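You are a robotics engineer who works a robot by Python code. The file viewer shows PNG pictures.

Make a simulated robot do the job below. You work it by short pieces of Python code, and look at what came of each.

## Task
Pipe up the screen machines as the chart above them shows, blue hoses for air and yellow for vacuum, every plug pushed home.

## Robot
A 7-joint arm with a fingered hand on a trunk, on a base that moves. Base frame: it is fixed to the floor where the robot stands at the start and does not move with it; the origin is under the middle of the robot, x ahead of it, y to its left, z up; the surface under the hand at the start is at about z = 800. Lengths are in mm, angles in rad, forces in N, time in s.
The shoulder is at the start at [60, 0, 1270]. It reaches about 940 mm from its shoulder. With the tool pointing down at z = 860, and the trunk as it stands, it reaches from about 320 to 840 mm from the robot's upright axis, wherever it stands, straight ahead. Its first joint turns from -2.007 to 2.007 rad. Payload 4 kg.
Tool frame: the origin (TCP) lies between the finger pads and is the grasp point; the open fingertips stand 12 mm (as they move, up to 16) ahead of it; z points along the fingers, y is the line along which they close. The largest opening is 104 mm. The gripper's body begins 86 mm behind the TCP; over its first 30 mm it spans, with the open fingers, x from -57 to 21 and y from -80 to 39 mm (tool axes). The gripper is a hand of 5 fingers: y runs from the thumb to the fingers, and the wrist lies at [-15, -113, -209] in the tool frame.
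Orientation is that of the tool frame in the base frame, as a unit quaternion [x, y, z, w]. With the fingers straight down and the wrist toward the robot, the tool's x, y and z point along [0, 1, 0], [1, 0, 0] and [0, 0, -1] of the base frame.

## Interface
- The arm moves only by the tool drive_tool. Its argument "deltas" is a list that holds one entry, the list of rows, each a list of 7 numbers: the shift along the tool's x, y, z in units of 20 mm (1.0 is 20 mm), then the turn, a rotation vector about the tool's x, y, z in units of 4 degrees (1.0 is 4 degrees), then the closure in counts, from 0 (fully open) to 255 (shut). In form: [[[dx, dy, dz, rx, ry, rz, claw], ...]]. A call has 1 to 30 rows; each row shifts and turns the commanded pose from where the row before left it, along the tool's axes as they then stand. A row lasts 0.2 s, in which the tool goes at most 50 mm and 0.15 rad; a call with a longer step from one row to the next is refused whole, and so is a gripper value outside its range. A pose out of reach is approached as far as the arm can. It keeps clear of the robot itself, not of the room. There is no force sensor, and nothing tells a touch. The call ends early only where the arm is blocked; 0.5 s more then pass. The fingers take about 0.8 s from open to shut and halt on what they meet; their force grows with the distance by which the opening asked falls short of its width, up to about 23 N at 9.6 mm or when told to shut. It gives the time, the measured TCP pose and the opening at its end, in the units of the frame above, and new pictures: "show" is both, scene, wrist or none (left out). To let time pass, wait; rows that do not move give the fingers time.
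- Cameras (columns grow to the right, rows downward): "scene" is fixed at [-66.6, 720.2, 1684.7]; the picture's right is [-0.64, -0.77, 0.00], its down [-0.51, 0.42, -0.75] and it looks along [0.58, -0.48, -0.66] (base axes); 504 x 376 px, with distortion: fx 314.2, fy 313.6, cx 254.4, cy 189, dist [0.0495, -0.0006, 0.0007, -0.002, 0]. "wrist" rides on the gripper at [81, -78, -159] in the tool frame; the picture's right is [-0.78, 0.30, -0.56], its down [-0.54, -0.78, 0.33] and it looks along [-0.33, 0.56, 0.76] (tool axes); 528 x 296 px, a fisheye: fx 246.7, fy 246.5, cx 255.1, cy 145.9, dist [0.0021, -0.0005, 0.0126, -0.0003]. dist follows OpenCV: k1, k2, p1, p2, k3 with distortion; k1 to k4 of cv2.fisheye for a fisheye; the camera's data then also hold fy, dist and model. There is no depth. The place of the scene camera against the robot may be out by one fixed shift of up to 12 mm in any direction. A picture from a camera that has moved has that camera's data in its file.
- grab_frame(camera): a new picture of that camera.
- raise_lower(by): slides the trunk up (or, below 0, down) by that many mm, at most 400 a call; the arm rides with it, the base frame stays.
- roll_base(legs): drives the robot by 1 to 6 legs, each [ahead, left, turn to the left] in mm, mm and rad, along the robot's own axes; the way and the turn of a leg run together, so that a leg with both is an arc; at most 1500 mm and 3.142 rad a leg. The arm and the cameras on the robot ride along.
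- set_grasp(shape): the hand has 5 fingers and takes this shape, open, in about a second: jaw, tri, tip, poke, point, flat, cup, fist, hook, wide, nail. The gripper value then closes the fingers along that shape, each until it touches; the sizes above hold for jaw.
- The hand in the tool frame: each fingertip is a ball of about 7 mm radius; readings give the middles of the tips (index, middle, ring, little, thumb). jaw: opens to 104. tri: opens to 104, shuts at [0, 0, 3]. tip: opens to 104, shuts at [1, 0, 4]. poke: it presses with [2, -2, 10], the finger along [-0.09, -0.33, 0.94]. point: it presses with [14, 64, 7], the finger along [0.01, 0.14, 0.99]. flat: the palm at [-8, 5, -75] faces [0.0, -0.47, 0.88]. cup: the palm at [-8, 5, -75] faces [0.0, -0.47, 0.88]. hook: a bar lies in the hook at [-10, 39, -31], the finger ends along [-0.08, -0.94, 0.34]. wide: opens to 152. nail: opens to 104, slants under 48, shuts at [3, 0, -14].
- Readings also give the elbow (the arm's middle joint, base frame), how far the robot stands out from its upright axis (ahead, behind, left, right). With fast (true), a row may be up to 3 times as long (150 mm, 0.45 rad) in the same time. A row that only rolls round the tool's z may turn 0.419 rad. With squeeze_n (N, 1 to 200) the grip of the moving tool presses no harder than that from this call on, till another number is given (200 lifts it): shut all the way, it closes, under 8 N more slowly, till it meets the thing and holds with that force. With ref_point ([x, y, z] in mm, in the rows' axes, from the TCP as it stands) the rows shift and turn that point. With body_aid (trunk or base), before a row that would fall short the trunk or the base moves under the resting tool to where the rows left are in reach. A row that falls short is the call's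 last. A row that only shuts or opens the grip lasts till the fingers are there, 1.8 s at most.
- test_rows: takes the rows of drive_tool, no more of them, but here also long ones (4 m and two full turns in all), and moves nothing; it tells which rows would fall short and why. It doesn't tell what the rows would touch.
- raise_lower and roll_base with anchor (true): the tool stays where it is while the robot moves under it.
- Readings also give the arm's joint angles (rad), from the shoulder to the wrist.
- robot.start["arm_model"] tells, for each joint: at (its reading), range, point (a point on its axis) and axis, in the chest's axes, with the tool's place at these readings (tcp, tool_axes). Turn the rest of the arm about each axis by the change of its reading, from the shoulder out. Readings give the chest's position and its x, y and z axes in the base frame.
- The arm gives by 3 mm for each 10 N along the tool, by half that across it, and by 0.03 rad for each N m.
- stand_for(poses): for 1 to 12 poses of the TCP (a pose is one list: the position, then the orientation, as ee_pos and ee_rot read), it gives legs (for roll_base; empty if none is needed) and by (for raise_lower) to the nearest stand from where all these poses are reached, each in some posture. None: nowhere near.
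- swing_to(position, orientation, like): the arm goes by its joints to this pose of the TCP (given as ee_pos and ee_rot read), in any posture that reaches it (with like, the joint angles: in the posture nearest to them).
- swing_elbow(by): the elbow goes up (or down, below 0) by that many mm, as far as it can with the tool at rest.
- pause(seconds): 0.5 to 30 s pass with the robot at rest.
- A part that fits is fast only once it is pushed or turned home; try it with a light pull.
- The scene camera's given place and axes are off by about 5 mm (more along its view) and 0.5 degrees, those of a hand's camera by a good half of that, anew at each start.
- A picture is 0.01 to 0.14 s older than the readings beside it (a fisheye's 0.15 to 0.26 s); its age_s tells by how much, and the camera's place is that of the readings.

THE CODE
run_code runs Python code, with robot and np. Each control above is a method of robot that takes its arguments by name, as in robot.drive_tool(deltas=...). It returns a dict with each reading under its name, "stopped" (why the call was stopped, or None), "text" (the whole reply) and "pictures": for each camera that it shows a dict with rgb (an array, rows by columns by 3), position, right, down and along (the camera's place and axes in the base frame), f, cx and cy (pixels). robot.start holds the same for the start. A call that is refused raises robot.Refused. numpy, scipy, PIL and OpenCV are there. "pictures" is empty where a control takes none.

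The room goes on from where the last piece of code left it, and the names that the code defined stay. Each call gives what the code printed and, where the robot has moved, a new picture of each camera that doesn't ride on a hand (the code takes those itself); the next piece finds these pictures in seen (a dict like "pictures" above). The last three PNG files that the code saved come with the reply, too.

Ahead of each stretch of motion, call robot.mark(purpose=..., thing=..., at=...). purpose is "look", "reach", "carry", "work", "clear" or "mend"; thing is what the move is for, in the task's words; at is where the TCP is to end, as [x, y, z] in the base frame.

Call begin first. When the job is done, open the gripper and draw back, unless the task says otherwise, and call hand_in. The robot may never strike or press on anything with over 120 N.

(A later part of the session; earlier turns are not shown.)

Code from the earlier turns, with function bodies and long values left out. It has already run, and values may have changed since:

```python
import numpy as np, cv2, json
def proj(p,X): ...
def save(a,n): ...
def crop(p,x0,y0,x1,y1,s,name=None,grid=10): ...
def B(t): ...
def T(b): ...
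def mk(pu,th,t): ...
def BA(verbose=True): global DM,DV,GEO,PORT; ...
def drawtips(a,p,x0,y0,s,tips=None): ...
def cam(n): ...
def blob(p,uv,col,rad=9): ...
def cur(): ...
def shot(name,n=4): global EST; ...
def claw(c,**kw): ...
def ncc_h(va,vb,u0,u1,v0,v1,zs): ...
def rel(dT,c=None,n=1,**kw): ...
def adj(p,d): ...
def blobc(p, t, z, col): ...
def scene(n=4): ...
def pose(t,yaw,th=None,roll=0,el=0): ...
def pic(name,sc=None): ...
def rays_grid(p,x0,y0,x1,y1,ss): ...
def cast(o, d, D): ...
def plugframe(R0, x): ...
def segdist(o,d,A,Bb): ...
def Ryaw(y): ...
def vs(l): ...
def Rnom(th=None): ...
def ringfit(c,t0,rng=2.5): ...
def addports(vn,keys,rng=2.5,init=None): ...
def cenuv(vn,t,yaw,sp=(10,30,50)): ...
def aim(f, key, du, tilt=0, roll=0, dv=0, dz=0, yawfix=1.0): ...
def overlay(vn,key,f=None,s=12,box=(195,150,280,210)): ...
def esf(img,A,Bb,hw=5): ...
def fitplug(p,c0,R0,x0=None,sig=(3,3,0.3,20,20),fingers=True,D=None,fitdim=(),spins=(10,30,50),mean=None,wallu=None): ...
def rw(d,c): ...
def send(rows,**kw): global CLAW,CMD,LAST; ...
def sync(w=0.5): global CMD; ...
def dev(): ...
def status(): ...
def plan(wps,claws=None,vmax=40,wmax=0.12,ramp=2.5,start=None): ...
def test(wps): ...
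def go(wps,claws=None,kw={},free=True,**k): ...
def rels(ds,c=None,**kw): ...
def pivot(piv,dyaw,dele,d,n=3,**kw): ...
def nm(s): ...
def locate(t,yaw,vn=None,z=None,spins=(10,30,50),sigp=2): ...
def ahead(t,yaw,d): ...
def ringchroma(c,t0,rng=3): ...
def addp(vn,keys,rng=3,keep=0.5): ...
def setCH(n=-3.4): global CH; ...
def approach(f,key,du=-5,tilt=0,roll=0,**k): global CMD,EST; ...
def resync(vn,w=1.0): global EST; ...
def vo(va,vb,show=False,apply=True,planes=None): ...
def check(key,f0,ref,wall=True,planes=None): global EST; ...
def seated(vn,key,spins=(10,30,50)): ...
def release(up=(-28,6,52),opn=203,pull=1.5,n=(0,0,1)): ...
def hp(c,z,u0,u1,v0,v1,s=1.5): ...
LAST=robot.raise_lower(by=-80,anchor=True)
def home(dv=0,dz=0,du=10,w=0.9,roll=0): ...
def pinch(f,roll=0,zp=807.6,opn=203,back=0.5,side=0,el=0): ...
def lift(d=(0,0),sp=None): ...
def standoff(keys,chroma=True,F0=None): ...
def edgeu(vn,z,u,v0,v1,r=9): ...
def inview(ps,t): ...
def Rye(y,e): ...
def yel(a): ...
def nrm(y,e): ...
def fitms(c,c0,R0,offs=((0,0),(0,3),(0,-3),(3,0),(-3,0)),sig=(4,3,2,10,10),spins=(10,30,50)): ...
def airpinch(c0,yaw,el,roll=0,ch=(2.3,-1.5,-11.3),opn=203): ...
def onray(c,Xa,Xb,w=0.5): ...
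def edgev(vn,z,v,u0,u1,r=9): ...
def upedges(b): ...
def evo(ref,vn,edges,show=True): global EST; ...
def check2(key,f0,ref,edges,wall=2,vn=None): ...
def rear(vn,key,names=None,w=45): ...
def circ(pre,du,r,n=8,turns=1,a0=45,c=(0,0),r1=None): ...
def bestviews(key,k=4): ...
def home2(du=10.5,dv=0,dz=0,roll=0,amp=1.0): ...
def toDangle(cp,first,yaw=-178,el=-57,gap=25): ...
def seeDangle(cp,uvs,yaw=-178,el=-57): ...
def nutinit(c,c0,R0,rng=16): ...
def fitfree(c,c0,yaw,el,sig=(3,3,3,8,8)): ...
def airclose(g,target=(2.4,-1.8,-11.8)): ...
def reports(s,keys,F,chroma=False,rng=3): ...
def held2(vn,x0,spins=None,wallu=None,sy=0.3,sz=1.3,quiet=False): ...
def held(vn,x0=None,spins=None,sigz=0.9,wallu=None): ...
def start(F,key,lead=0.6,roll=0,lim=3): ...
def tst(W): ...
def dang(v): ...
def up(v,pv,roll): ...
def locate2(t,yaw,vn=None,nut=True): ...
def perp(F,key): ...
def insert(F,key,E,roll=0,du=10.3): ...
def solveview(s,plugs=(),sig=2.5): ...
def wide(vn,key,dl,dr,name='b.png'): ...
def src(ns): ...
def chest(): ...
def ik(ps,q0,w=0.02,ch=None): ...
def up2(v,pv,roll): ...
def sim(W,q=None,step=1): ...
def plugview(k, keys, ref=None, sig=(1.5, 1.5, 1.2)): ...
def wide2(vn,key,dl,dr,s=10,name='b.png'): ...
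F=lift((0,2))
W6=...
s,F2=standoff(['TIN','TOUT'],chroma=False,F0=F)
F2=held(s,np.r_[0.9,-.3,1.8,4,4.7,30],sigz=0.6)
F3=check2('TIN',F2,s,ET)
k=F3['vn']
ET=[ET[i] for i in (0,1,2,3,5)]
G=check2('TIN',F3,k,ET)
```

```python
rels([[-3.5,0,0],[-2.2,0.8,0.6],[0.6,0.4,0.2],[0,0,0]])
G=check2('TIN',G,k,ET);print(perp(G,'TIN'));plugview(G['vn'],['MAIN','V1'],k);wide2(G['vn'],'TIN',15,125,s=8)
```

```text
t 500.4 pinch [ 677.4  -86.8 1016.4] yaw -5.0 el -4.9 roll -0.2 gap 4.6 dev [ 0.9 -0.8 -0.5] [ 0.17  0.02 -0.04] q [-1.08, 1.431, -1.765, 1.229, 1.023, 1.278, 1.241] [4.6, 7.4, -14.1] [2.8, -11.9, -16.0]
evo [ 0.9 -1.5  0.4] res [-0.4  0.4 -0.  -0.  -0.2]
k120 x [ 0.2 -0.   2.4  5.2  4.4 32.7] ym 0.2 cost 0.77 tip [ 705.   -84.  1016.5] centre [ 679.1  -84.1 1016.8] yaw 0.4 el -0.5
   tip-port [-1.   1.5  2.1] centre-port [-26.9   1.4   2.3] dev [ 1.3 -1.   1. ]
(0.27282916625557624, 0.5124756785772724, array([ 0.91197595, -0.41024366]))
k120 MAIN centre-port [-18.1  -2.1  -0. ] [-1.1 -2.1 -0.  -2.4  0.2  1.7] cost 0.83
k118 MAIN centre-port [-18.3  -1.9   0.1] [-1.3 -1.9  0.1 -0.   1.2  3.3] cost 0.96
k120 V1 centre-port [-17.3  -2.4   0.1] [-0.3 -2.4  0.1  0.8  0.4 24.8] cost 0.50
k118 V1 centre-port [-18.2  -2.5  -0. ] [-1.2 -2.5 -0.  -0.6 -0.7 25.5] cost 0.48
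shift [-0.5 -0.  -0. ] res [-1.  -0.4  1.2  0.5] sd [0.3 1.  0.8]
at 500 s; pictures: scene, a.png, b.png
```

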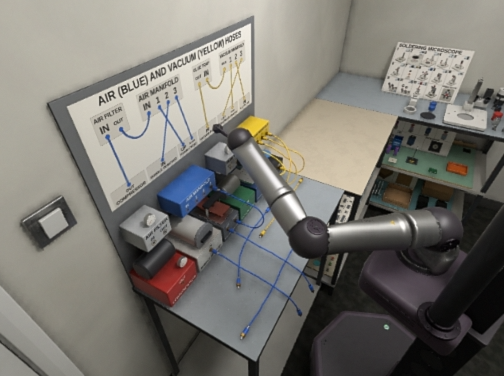

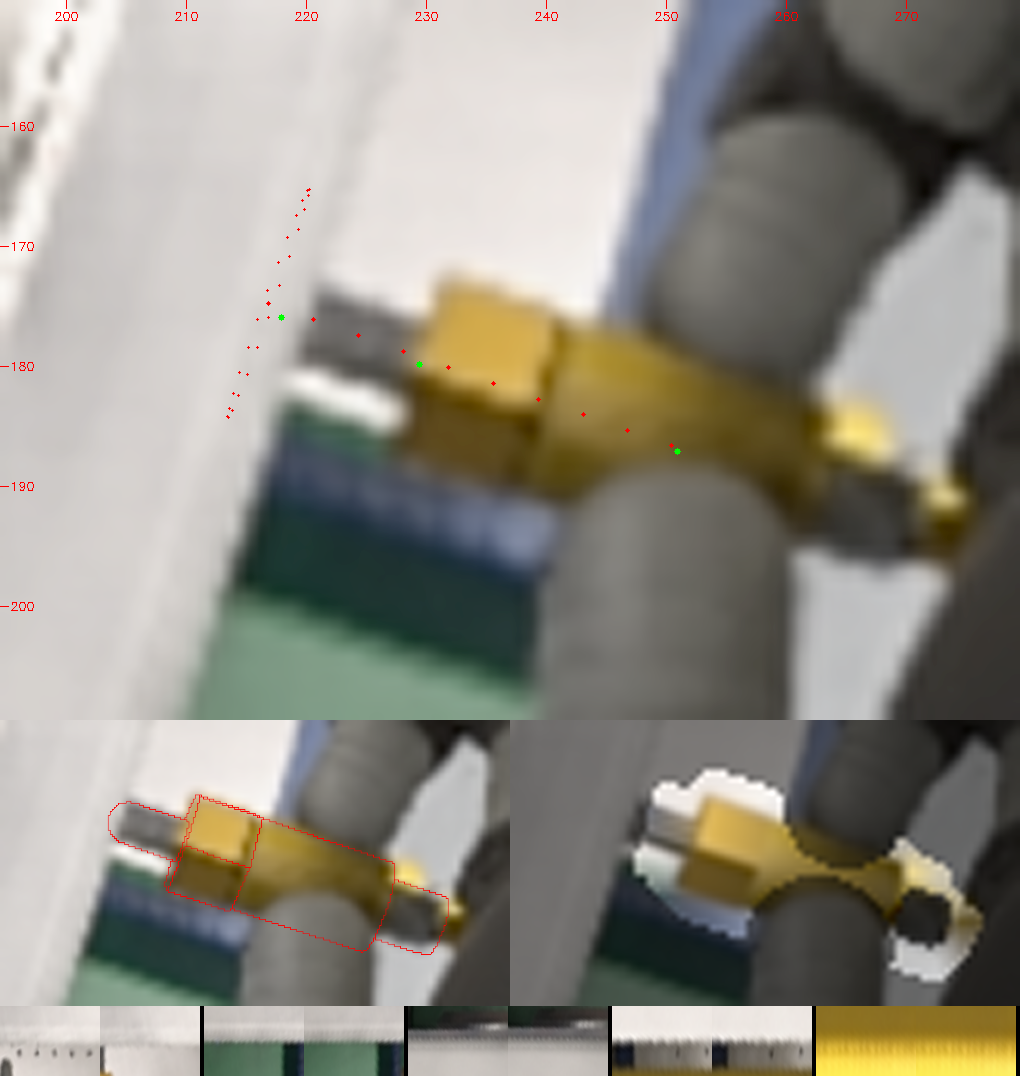

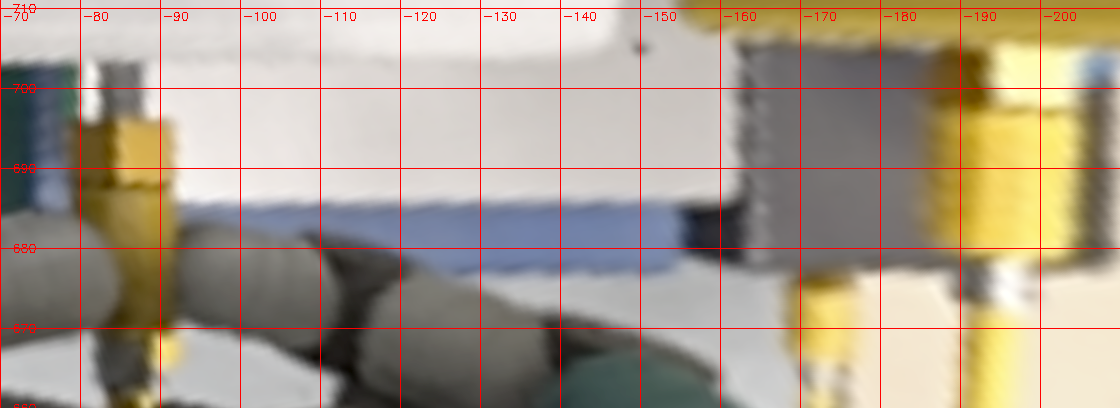

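```python
rels([[1.2,0.2,0],[1.2,0.3,0],[1.2,0.4,0],[0,0,0]])
G=check2('TIN',G,k,ET);print(perp(G,'TIN'));plugview(G['vn'],['MAIN','V1'],k);wide2(G['vn'],'TIN',15,125,s=8)
```

```text
t 501.4 pinch [ 678.7  -85.9 1016.3] yaw -5.0 el -4.9 roll -0.2 gap 4.6 dev [-1.4 -0.8 -0.6] [ 0.17  0.02 -0.04] q [-1.073, 1.429, -1.765, 1.216, 1.021, 1.281, 1.246] [4.6, 7.4, -14.1] [2.8, -11.9, -16.0]
evo [-0.  -0.9  0.2] res [-0.5  0.5 -0.1  0.  -0.1]
k121 x [ 0.3 -0.3  2.2  5.2  2.9 32.3] ym 0.2 cost 0.71 tip [ 705.9  -84.1 1016. ] centre [ 679.9  -84.3 1016.9] yaw 0.4 el -2.0
   tip-port [-0.1  1.4  1.5] centre-port [-26.1   1.2   2.5] dev [-1.6 -1.8  1.2]
(0.10103755834138194, 0.6245114259144074, array([ 0.91207918, -0.4100141 ]))
k121 MAIN centre-port [-17.5  -2.   -0. ] [-0.5 -2.  -0.  -2.  -0.2  2.2] cost 0.81
k118 MAIN centre-port [-18.3  -1.9   0.1] [-1.3 -1.9  0.1 -0.   1.2  3.3] cost 0.96
k121 V1 centre-port [-17.2  -2.3   0.1] [-0.2 -2.3  0.1 -0.1 -0.1 25.6] cost 0.52
k118 V1 centre-port [-18.2  -2.5  -0. ] [-1.2 -2.5 -0.  -0.6 -0.7 25.5] cost 0.48
shift [-0.8 -0.   0.1] res [-0.2 -0.1  0.4  0.2] sd [0.3 1.  0.8]
at 501 s; pictures: scene, a.png, b.png
```

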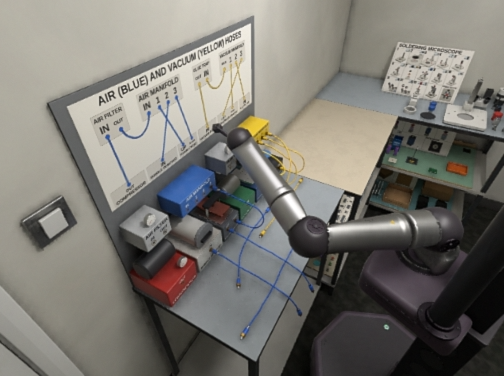

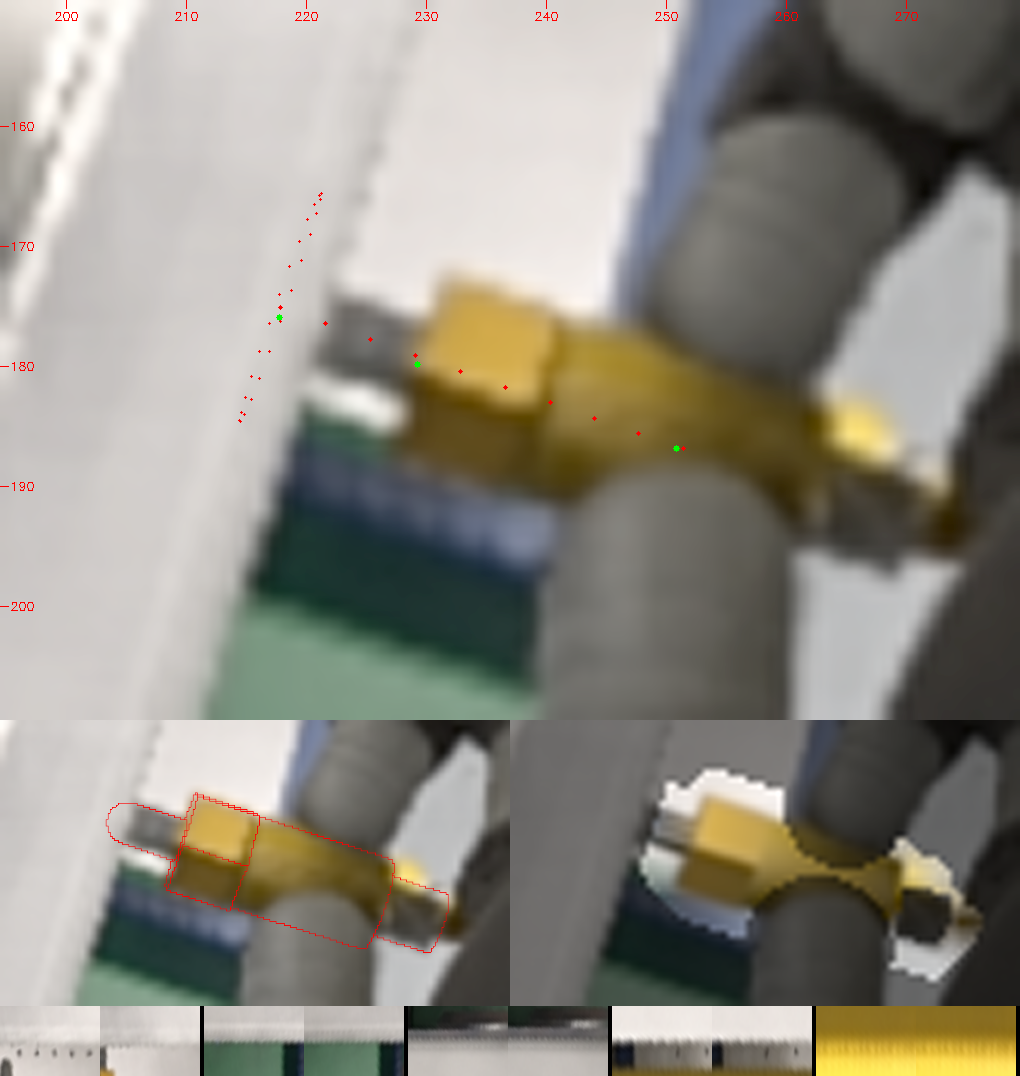

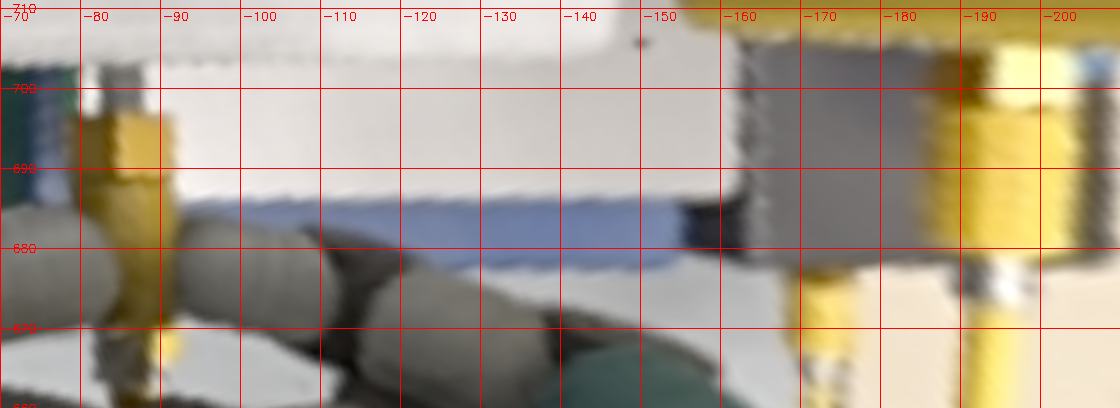

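```python
rels([[0,0,-0.9],[1.2,0.2,0],[1.5,0.4,0],[0,0,0]])
G=check2('TIN',G,k,ET);print(perp(G,'TIN'));wide2(G['vn'],'TIN',15,125,s=8)
```

```text
t 502.4 pinch [ 681.3  -85.7 1016.6] yaw -5.1 el -4.8 roll -0.2 gap 4.7 dev [-1.5 -1.2  0.6] [ 0.17 -0.09 -0.15] q [-1.07, 1.431, -1.761, 1.21, 1.021, 1.279, 1.253] [4.6, 7.4, -14.1] [2.3, -11.5, -16.3]
evo [ 0.3 -1.2  0.1] res [-0.5  0.6 -0.1  0.1 -0.1]
k122 x [-0.1 -0.3  2.3  3.8  1.5 35.3] ym 0.0 cost 0.84 tip [ 707.4  -84.5 1014.9] centre [ 681.5  -84.  1016.4] yaw -1.1 el -3.3
   tip-port [1.4 1.  0.5] centre-port [-24.5   1.5   2. ] dev [-2.4 -2.1  1.6]
(0.5380940525790907, 0.712329062243774, array([ 0.91120088, -0.41196233]))
at 502 s; pictures: scene, a.png, b.png
```

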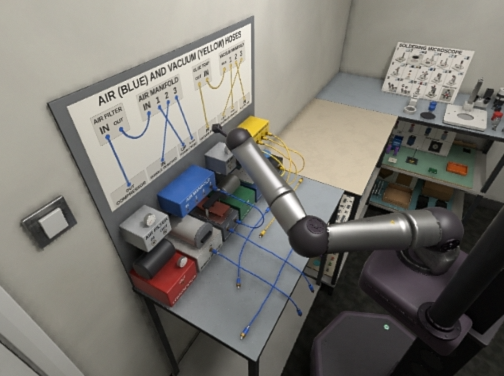

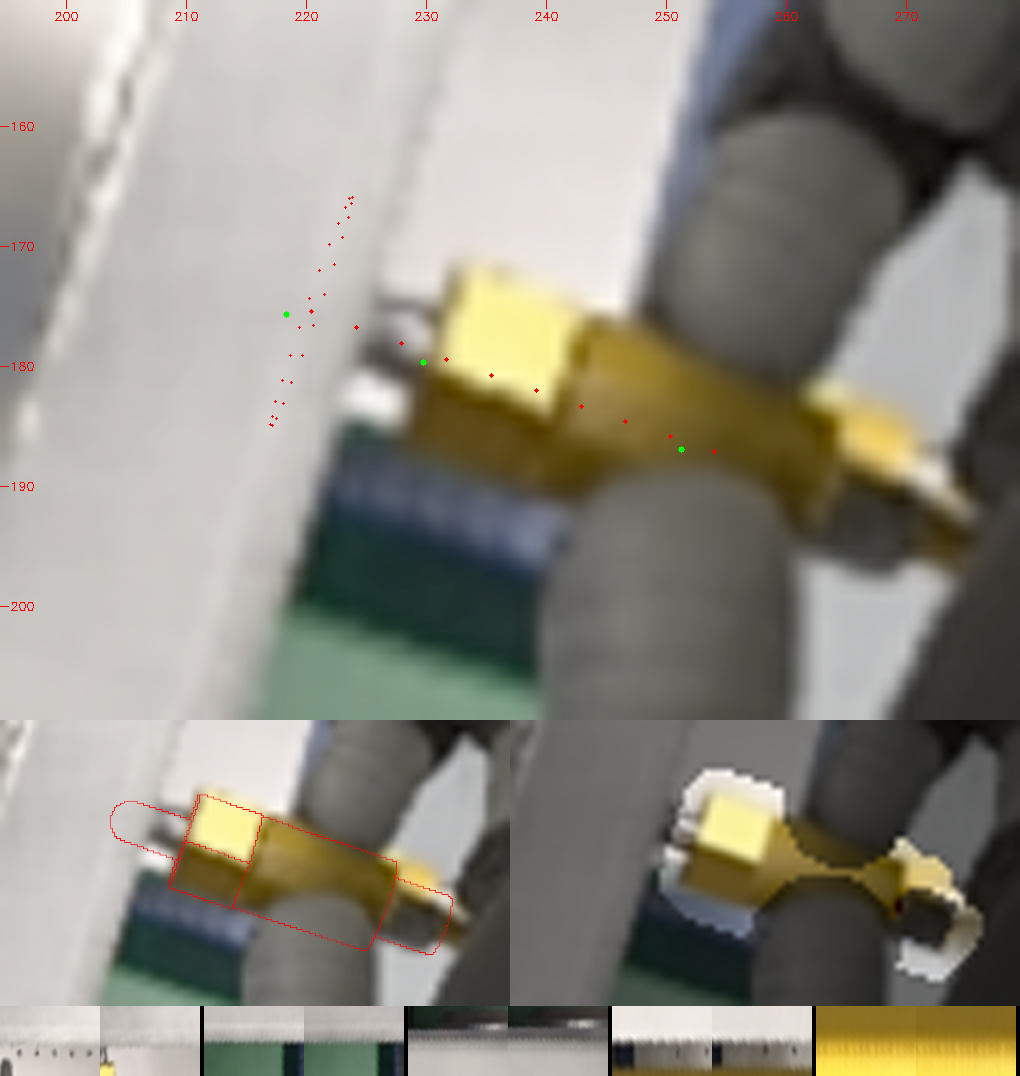

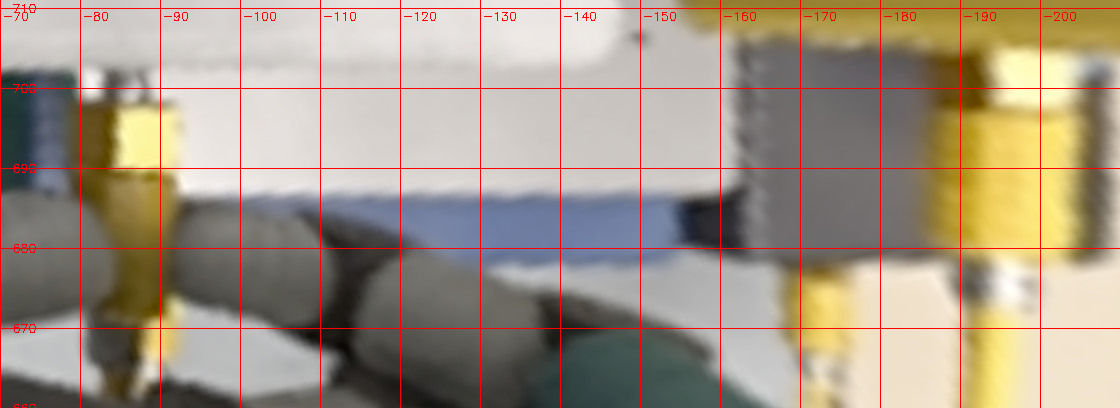

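```python
home2(10.0,0.2,-0.4,roll=0)
H=check2('TIN',G,k,ET);wide2(H['vn'],'TIN',15,125,s=8)
```

```text
t 504.8 pinch [ 689.6  -87.  1015.7] yaw -5.5 el -4.8 roll -0.4 gap 5.1 dev [-3.2 -3.9  0.1] [-0.03 -0.15 -0.54] q [-1.044, 1.429, -1.756, 1.161, 1.014, 1.292, 1.279] [3.4, 8.7, -13.7] [0.5, -10.9, -16.0]
evo [ 0.2 -5.1 -4.4] res [ 1.  -1.  -0.5 -0.2  1. ]
k123 x [-2.3 -1.2  2.6 -0.5 -5.4 24.1] ym -0.9 cost 0.71 tip [ 713.3  -91.7 1007.4] centre [ 687.8  -89.1 1012. ] yaw -5.8 el -10.1
   tip-port [ 7.3 -6.2 -7. ] centre-port [-18.2  -3.6  -2.5] dev [-3.8 -7.9 -3. ]
at 505 s; pictures: scene, a.png, b.png
```

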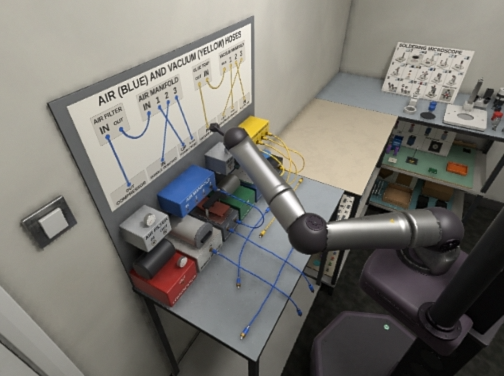

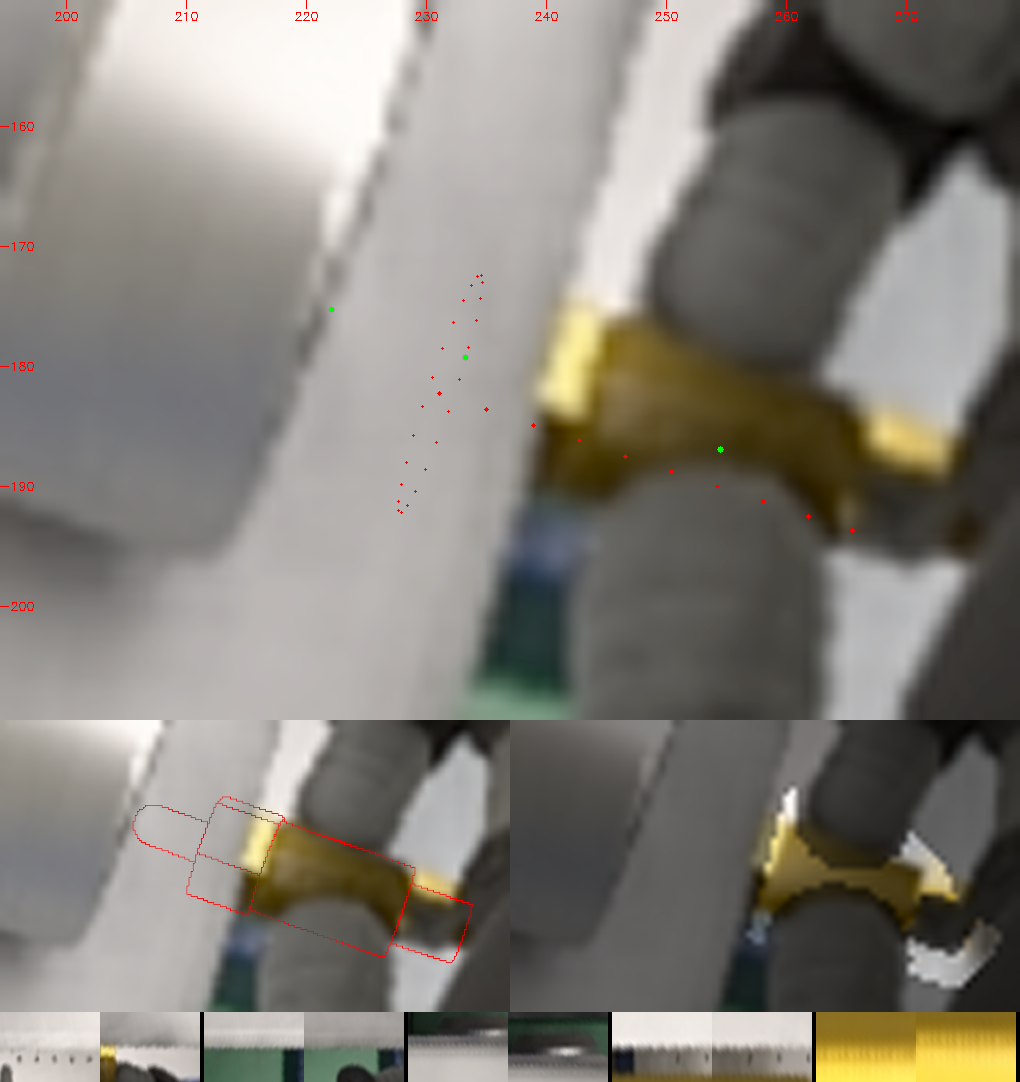

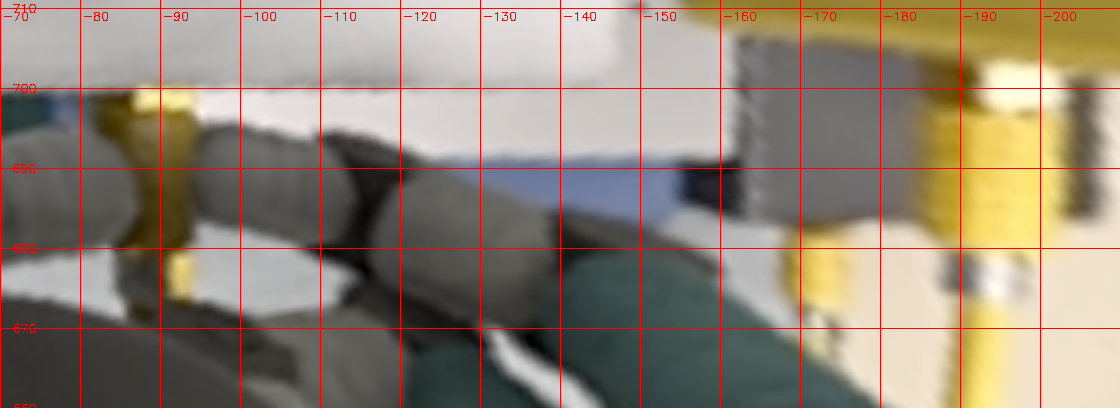

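```python
DV[H['vn']]=DV[k].copy();EST=(LAST,cam(H['vn'])['tool2']);print(dev())
mk('clear','yellow hose plug in GLUE TRAP IN',[652,-80,1068])
release(up=(-36,6,52),opn=204,pull=2.0)
vn=nm('r');shot(vn);[seated(vn,k_) for k_ in ('TIN','MAIN','V1')];wide2(vn,'TIN',15,125,s=8)
p=scene(8);save(np.hstack([crop(cam(vn),0,0,528,296,2,None,grid=20),cv2.resize(crop(p,200,130,320,250,7,None,grid=10),(592,592))]),'a.png')
```

```text
(array([-4. , -2.8,  1.3]), array([-0.  , -0.14, -0.36]))
t 505.6 pinch [ 688.5  -86.9 1017. ] yaw -5.1 el -4.7 roll -0.3 gap 5.1 dev [ 1.8 -2.9  1. ] [ 0.03 -0.18 -0.17] q [-1.052, 1.442, -1.773, 1.182, 1.037, 1.293, 1.26] [3.8, 7.8, -14.1] [1.6, -11.6, -15.0]
t 507.5 pinch [ 651.4  -80.7 1066.2] yaw -5.1 el -4.8 roll -0.3 gap 21.3 dev [-0.3 -2.8 -1.8] [ 0.05 -0.07 -0.17] q [-1.129, 1.36, -1.834, 1.276, 0.979, 1.339, 1.182] [1.9, 18.1, -12.8] [1.8, -17.9, -15.1]
r124 TIN centre-port [-18.4   0.8   0.1] [-1.4  0.8  0.1 -1.8 -0.3 30.2] cost 0.47
r124 MAIN centre-port [-19.2   0.3   0.1] [-2.2  0.3  0.1 -1.3  0.5  5.5] cost 0.69
r124 V1 centre-port [-18.4  -0.4  -0.1] [-1.4 -0.4 -0.1  1.   0.  26.1] cost 0.67
at 507 s; pictures: scene, b.png, a.png
```

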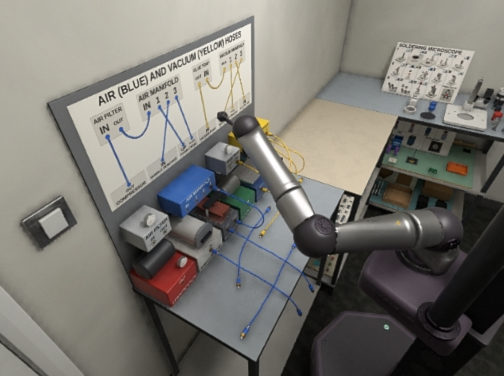

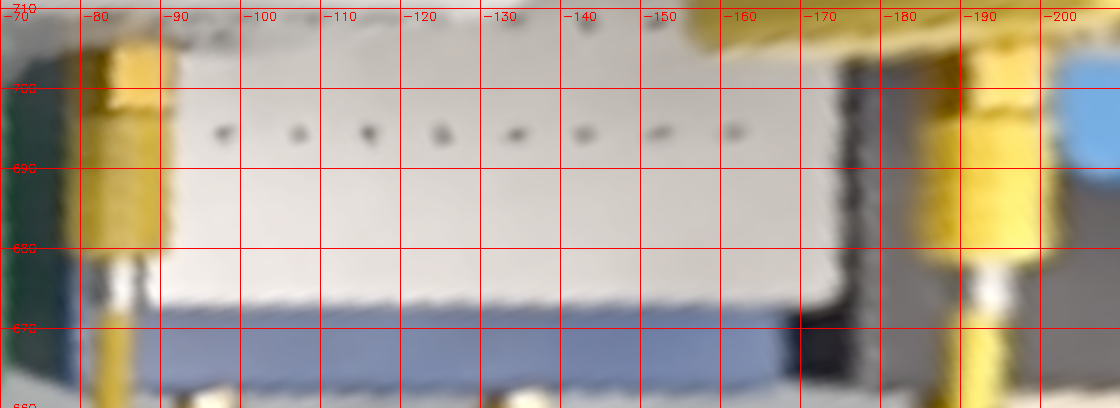

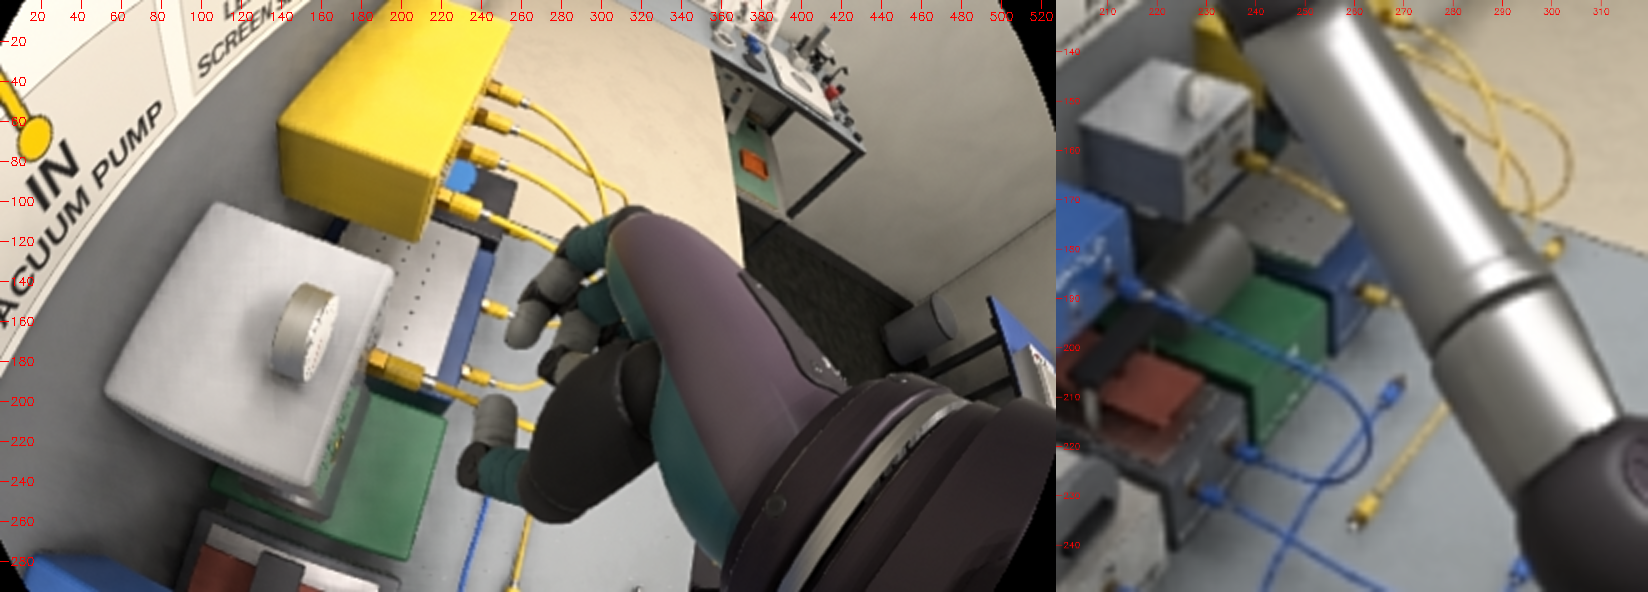

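```python
W1=[pose([530,-55,1065],30,el=-3),pose([468,-20,960],72),pose([495,3,872],88),pose([544.5,6,829],90)]
def hangpath(v,roll=0):
    return [pose([394,v,1176],2,el=20),pose([398,v,1075],2,el=20),pose([478,v,958],1,el=8),pose([540,v,887],0,el=0,roll=roll*.7),pose([576,v-3,855],-1,el=-5,roll=roll),pose([629,v-3,853],-1,el=-9,roll=roll)]
W2=[pose([544.5,6,807],90),pose([535,8,830],90),pose([475,15,845],88),pose([432,35,890],78,el=8),pose([415,20,1020],50,el=18),pose([398,-35,1140],15,el=20)]+hangpath(-57,6)
W3=[pose([602,-52,902],0,el=-9,roll=6)]+dang(-57)[1:]+up2(-57,-41,-20)
print(tst(W1),tst(W1+W2),tst(W1+W2+W3[:7]))
W=W1+W2+W3;print(len(W));print(tst([W[i] for i in range(len(W)) if i not in (0,5)][:30]))
sim(W,step=4)
```

```text
ok ok ok
31
ok
[ 642.  -78. 1067.] -3 [-1.16  1.36 -1.83  1.34  0.99  1.3   1.12] 0.0 elbow [ 295.  226. 1143.]
[ 513.  -49. 1059.] 38 [-1.55  1.13 -1.89  2.05  1.4   0.99 -0.03] 0.0 elbow [ 175.  274. 1219.]
[481.  -4. 904.] 82 [-1.28  1.76 -1.7   2.24  2.39  1.77 -0.88] 0.0 elbow [ 266.  254. 1005.]
[456.  23. 858.] 84 [-1.38  2.08 -1.63  2.31  2.74  1.87 -0.68] 0.0 elbow [217. 240. 898.]
[ 411.   12. 1048.] 43 [-1.88  1.27 -2.1   2.53  1.79  1.14 -0.21] 0.0 elbow [  74.  314. 1175.]
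[ 395.  -57. 1150.] 2 [-1.9   1.34 -2.37  2.27  1.    1.05  0.79] 0.0 elbow [  70.  321. 1148.]
[490. -57. 943.] 1 [-1.41  2.2  -2.16  2.15  1.77  1.58  0.9 ] 0.0 elbow [199. 225. 863.]
[600. -52. 902.] -1 [-1.13  2.01 -2.16  1.59  1.7   1.64  1.02] 0.0 elbow [285. 201. 921.]
[469. -50. 903.] -46 [-1.25  2.09 -2.16  1.7   1.33  2.01  1.57] 0.0 elbow [250. 216. 897.]
[408. -47. 887.] -92 [-1.25  1.68 -1.69  1.69  1.06  2.01  2.28] 0.0 elbow [ 276.  251. 1030.]
[353. -50. 853.] -135 [-1.08  1.5  -1.46  1.93  1.27  2.01  2.68] 0.0 elbow [ 320.  210. 1095.]
[299. -57. 791.] -170 [-0.79  1.51 -1.14  2.37  1.84  2.01  2.4 ] 0.0 elbow [ 376.  124. 1090.]
[341. -59. 848.] -159 [-0.75  0.94 -1.03  2.12  1.21  1.51  2.86] 0.0 elbow [ 319.   88. 1275.]
[407. -72. 946.] -119 [-0.98  1.   -1.17  1.61  0.66  1.8   2.97] 0.0 elbow [ 298.  150. 1258.]
[ 478.  -75. 1009.] -75 [-1.13  0.98 -1.17  1.42  0.23  1.69  2.6 ] 0.0 elbow [ 265.  183. 1264.]
[ 541.  -57. 1028.] -31 [-1.33  0.95 -1.16  1.5  -0.08  1.28  2.21] 0.0 elbow [ 218.  216. 1273.]
[ 680.  -44. 1017.] -3 [-1.15  1.14 -1.15  1.16 -0.03  1.09  1.77] 0.0 elbow [ 282.  206. 1214.]
[ 692.  -44. 1017.] -4 [-1.11  1.17 -1.15  1.08 -0.01  1.14  1.74] 0.0 elbow [ 294.  199. 1206.]
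at 507 s; pictures: scene
```

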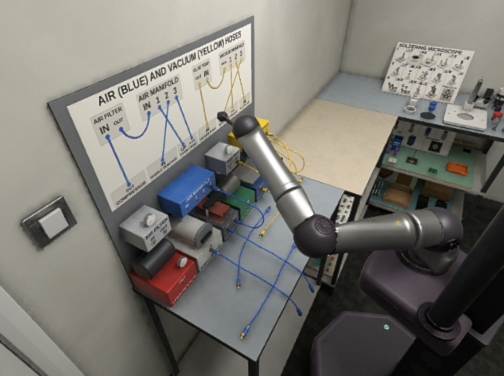

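```python
mk('reach','yellow hose for VACUUM PUMP to GLUE TRAP OUT',[544.5,6,807])
go(W1,[206,208,208,208],vmax=40,wmax=0.13);print(T(LAST['elbow']))
f=locate2((544.5,7.5),90,nut=False);crop(cam(f['vn']),0,0,528,296,3,'b.png',grid=20);None
```

```text
t 511.4 pinch [544.1  10.1 830.5] yaw 89.6 el 0.4 roll 0.4 gap 20.1 dev [-0.4  4.1  1.5] [ 0.36  0.37 -0.45] q [-0.991, 1.107, -0.991, 1.983, 2.152, 1.093, -1.471] [1.7, 17.2, -12.8] [1.8, -17.9, -15.1]
[ 306.41852766  163.14866199 1225.4       ]
h125 plug [546.1   5.9 805.6] yaw 87.3 [ 1.4 -1.6 -0.  -2.7 -2.9 38. ] cost 0.37
h125 plug [547.7   7.5 805.6] yaw 89.9 [-0.  -3.2  0.  -0.1 -0.4 27.2] cost 0.22
h125 plug [546.4   7.8 805.6] yaw 88.9 [ -2.7  -1.9  -0.   -1.1  -0.2 -24. ] cost 0.30
at 511 s; pictures: scene, a.png, b.png
```

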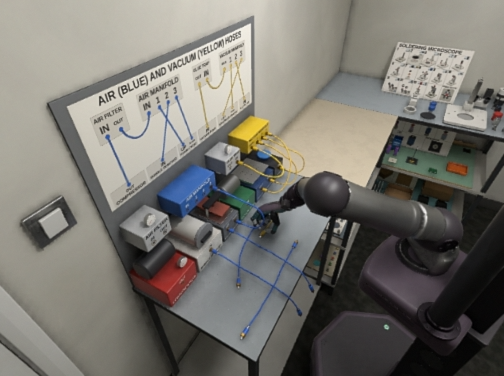

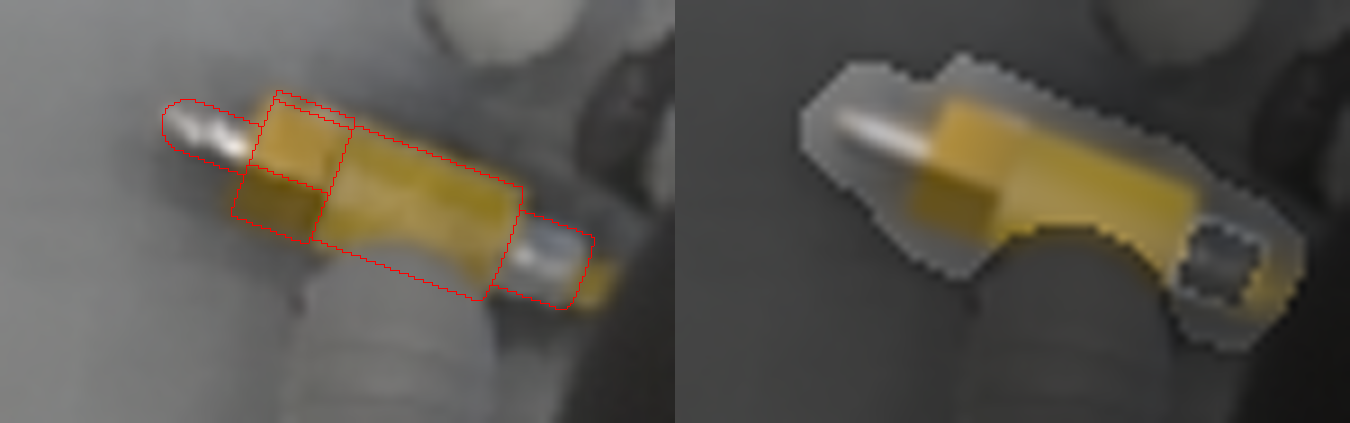

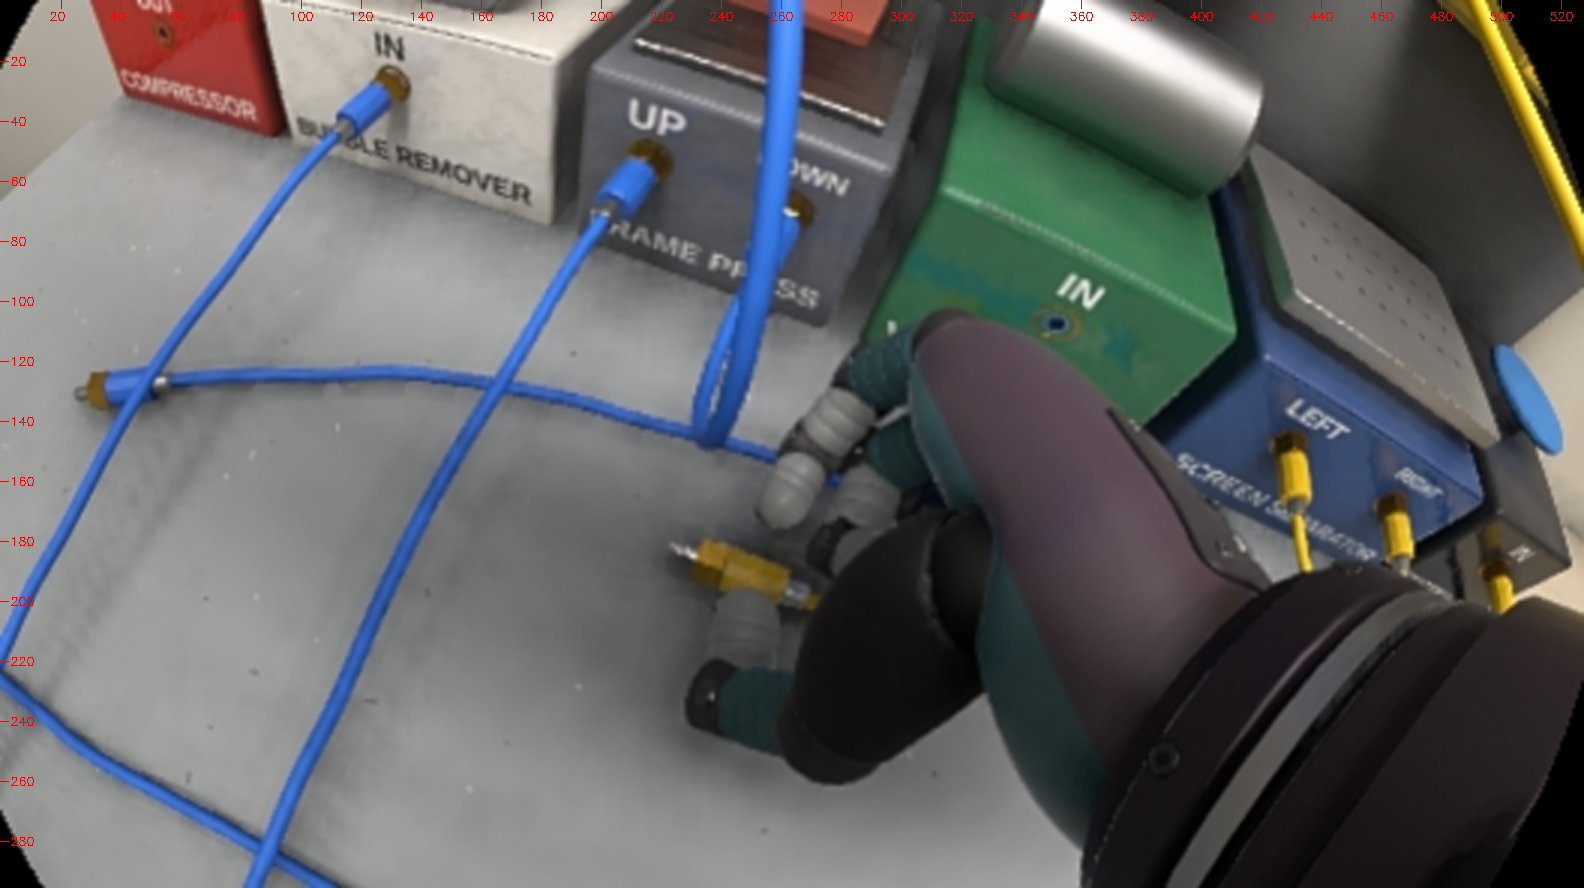

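```python
f=locate2((546,7.5),90,nut=False);status();k_=addp(f['vn'],['PUMP']);save(vs([f['img'],k_]),'a.png')
```

```text
h126 plug [547.9   6.4 805.6] yaw 88.3 [ 1.9 -1.9 -0.  -1.7 -0.8 22.5] cost 0.28
h126 plug [547.8   7.6 805.6] yaw 91.3 [ 0.1 -1.8  0.   1.3  1.9 26.5] cost 0.17
h126 plug [547.8   7.6 805.6] yaw 91.2 [-2.9 -1.8  0.   1.2  2.2 26.2] cost 0.18
t 511.4 pinch [544.3   9.8 831. ] yaw 89.6 el 0.4 roll 0.4 gap 20.1 dev [-0.1  2.6  1.5] [ 0.25  0.25 -0.27] q [-0.991, 1.107, -0.991, 1.983, 2.152, 1.093, -1.471] [1.7, 17.2, -12.8] [1.8, -17.9, -15.1]
h126 PUMP 0.56 [-0.9 -1.3]
at 511 s; pictures: a.png
```

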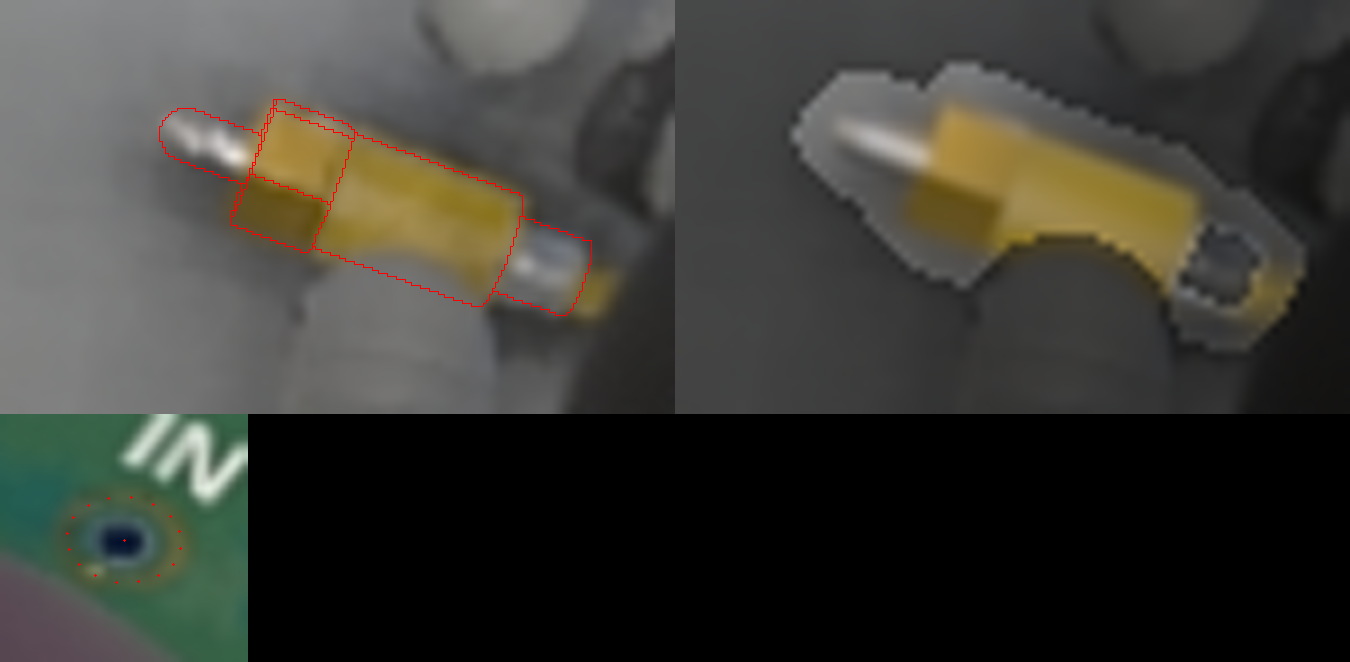

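```python
f['yaw']=90.7
pinch(f,opn=208,back=1.0,side=0.5)
F=lift((-8,1))
```

```text
t 512.9 pinch [547.2   5.4 807.9] yaw 91.1 el -0.3 roll -0.1 gap 20.1 dev [-0.1 -1.2  0.3] [-0.34 -0.14  0.41] q [-0.962, 1.176, -0.963, 1.951, 2.206, 1.119, -1.522] [1.7, 17.2, -12.8] [1.0, -17.7, -15.4]
t 513.9 pinch [547.8   4.1 808.2] yaw 91.1 el -0.3 roll -0.1 gap 8.6 dev [ 0.4 -2.5  0.6] [-0.34 -0.14  0.41] q [-0.96, 1.178, -0.962, 1.95, 2.208, 1.119, -1.524] [2.2, 10.4, -14.5] [3.2, -12.4, -16.1]
t 515.6 pinch [540.5   5.9 829.2] yaw 91.1 el -0.3 roll -0.1 gap 7.1 dev [ 1.2 -1.7 -0.4] [-0.34 -0.14  0.41] q [-0.986, 1.119, -0.995, 1.991, 2.159, 1.117, -1.51] [2.9, 10.0, -13.0] [3.2, -12.4, -16.1]
c127 x [ 0.5 -0.6  0.5  1.   4.3 35.3] ym -0.8 cost 0.20 tip [536.8  32.6 828.1] centre [537.8   6.7 826.3] yaw 92.1 el 4.0
at 516 s; pictures: scene, a.png
```

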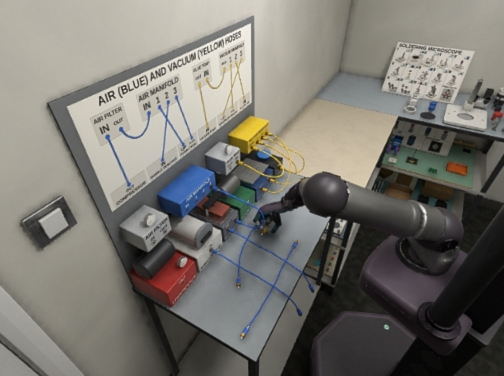

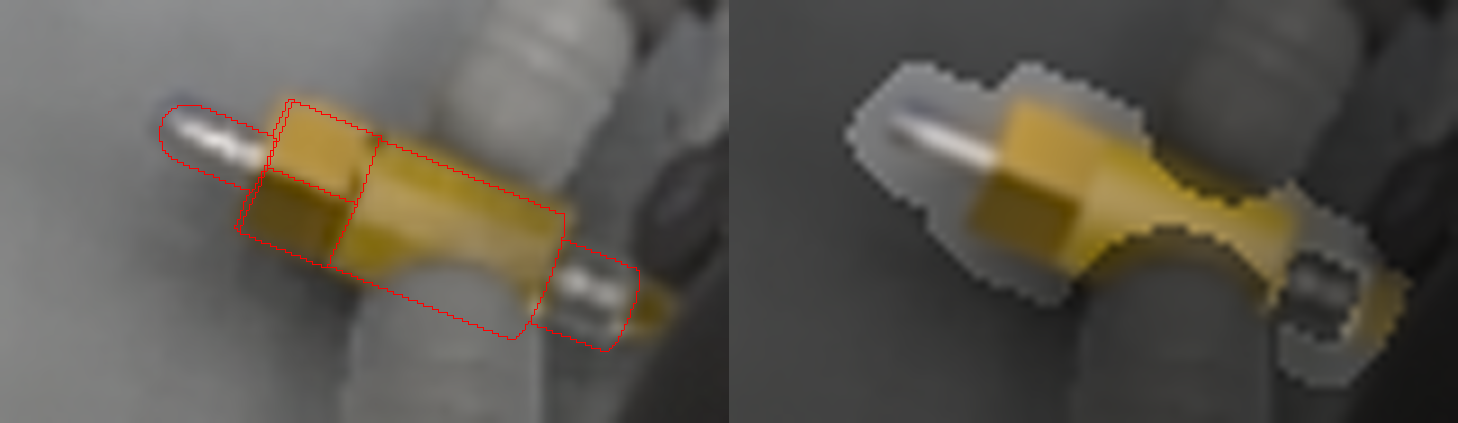

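```python
sync(1.0);mk('carry','yellow hose plug to VACUUM PUMP IN',[628,-57,849])
Wa=[pose([478,14,848],88),pose([432,32,895],78,el=8),pose([415,15,1020],52,el=18),pose([400,-45,1120],18,el=22),pose([394,-57,1176],2,el=22)]
print(tst(Wa+hangpath(-57,6)[1:]))
go(Wa,[255]*5,kw=dict(squeeze_n=20),vmax=27,wmax=0.12,ramp=5.5);print(T(LAST['elbow']))
fr=[]
for i in range(5):
    p=scene(1);fr.append(crop(p,280,130,360,280,4,None,grid=20))
save(np.hstack(fr),'a.png')
```

```text
ok
t 521.6 pinch [ 394.5  -56.8 1176.3] yaw 2.0 el 21.9 roll -0.0 gap 5.3 dev [0.5 0.2 0.3] [-0.01  0.14  0.01] q [-1.702, 1.464, -2.513, 2.229, 1.14, 1.279, 0.665] [4.1, 8.0, -12.8] [2.7, -11.8, -15.2]
[ 136.664706    318.61788734 1108.        ]
at 524 s; pictures: scene, a.png
```

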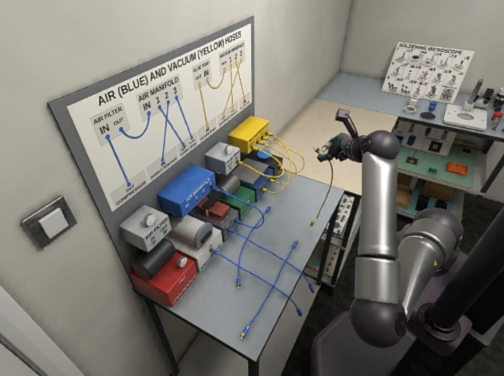

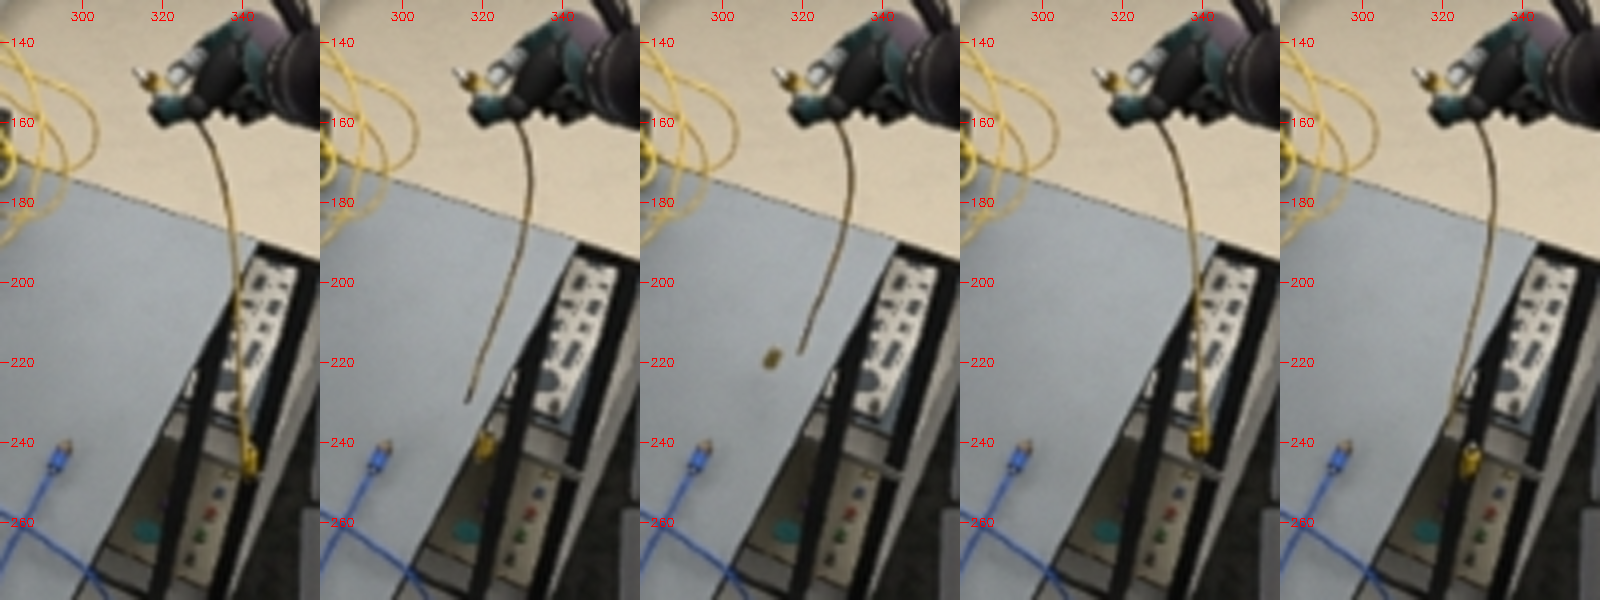

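```python
robot.pause(seconds=4)
fr=[]
for i in range(5):
    p=scene(1);fr.append(crop(p,280,130,360,280,4,None,grid=20))
save(np.hstack(fr),'a.png')
print(proj(p,B([356,-57,800])),proj(p,B([320,-57,850])))
sim(hangpath(-57,6)[1:],step=2)
```

```text
[317.72754334 240.6066808 ] [329.42210612 235.18351212]
[ 394.  -57. 1164.] 2 [-1.68  1.51 -2.5   2.25  1.18  1.3   0.65] 0.0 elbow [ 145.  319. 1089.]
[ 398.  -57. 1072.] 2 [-1.54  1.9  -2.42  2.41  1.48  1.5   0.65] 0.0 elbow [184. 286. 955.]
[462. -57. 977.] 1 [-1.32  2.27 -2.37  2.25  1.78  1.73  0.86] 0.0 elbow [211. 199. 842.]
[538. -57. 889.] 0 [-1.15  2.36 -2.35  1.93  1.97  1.77  1.06] 0.0 elbow [230. 157. 821.]
[617. -60. 853.] -1 [-0.99  2.2  -2.34  1.53  1.95  1.72  1.15] 0.0 elbow [284. 147. 861.]
[629. -60. 853.] -1 [-0.97  2.17 -2.34  1.47  1.93  1.71  1.16] 0.0 elbow [292. 146. 869.]
at 532 s; pictures: scene, a.png
```

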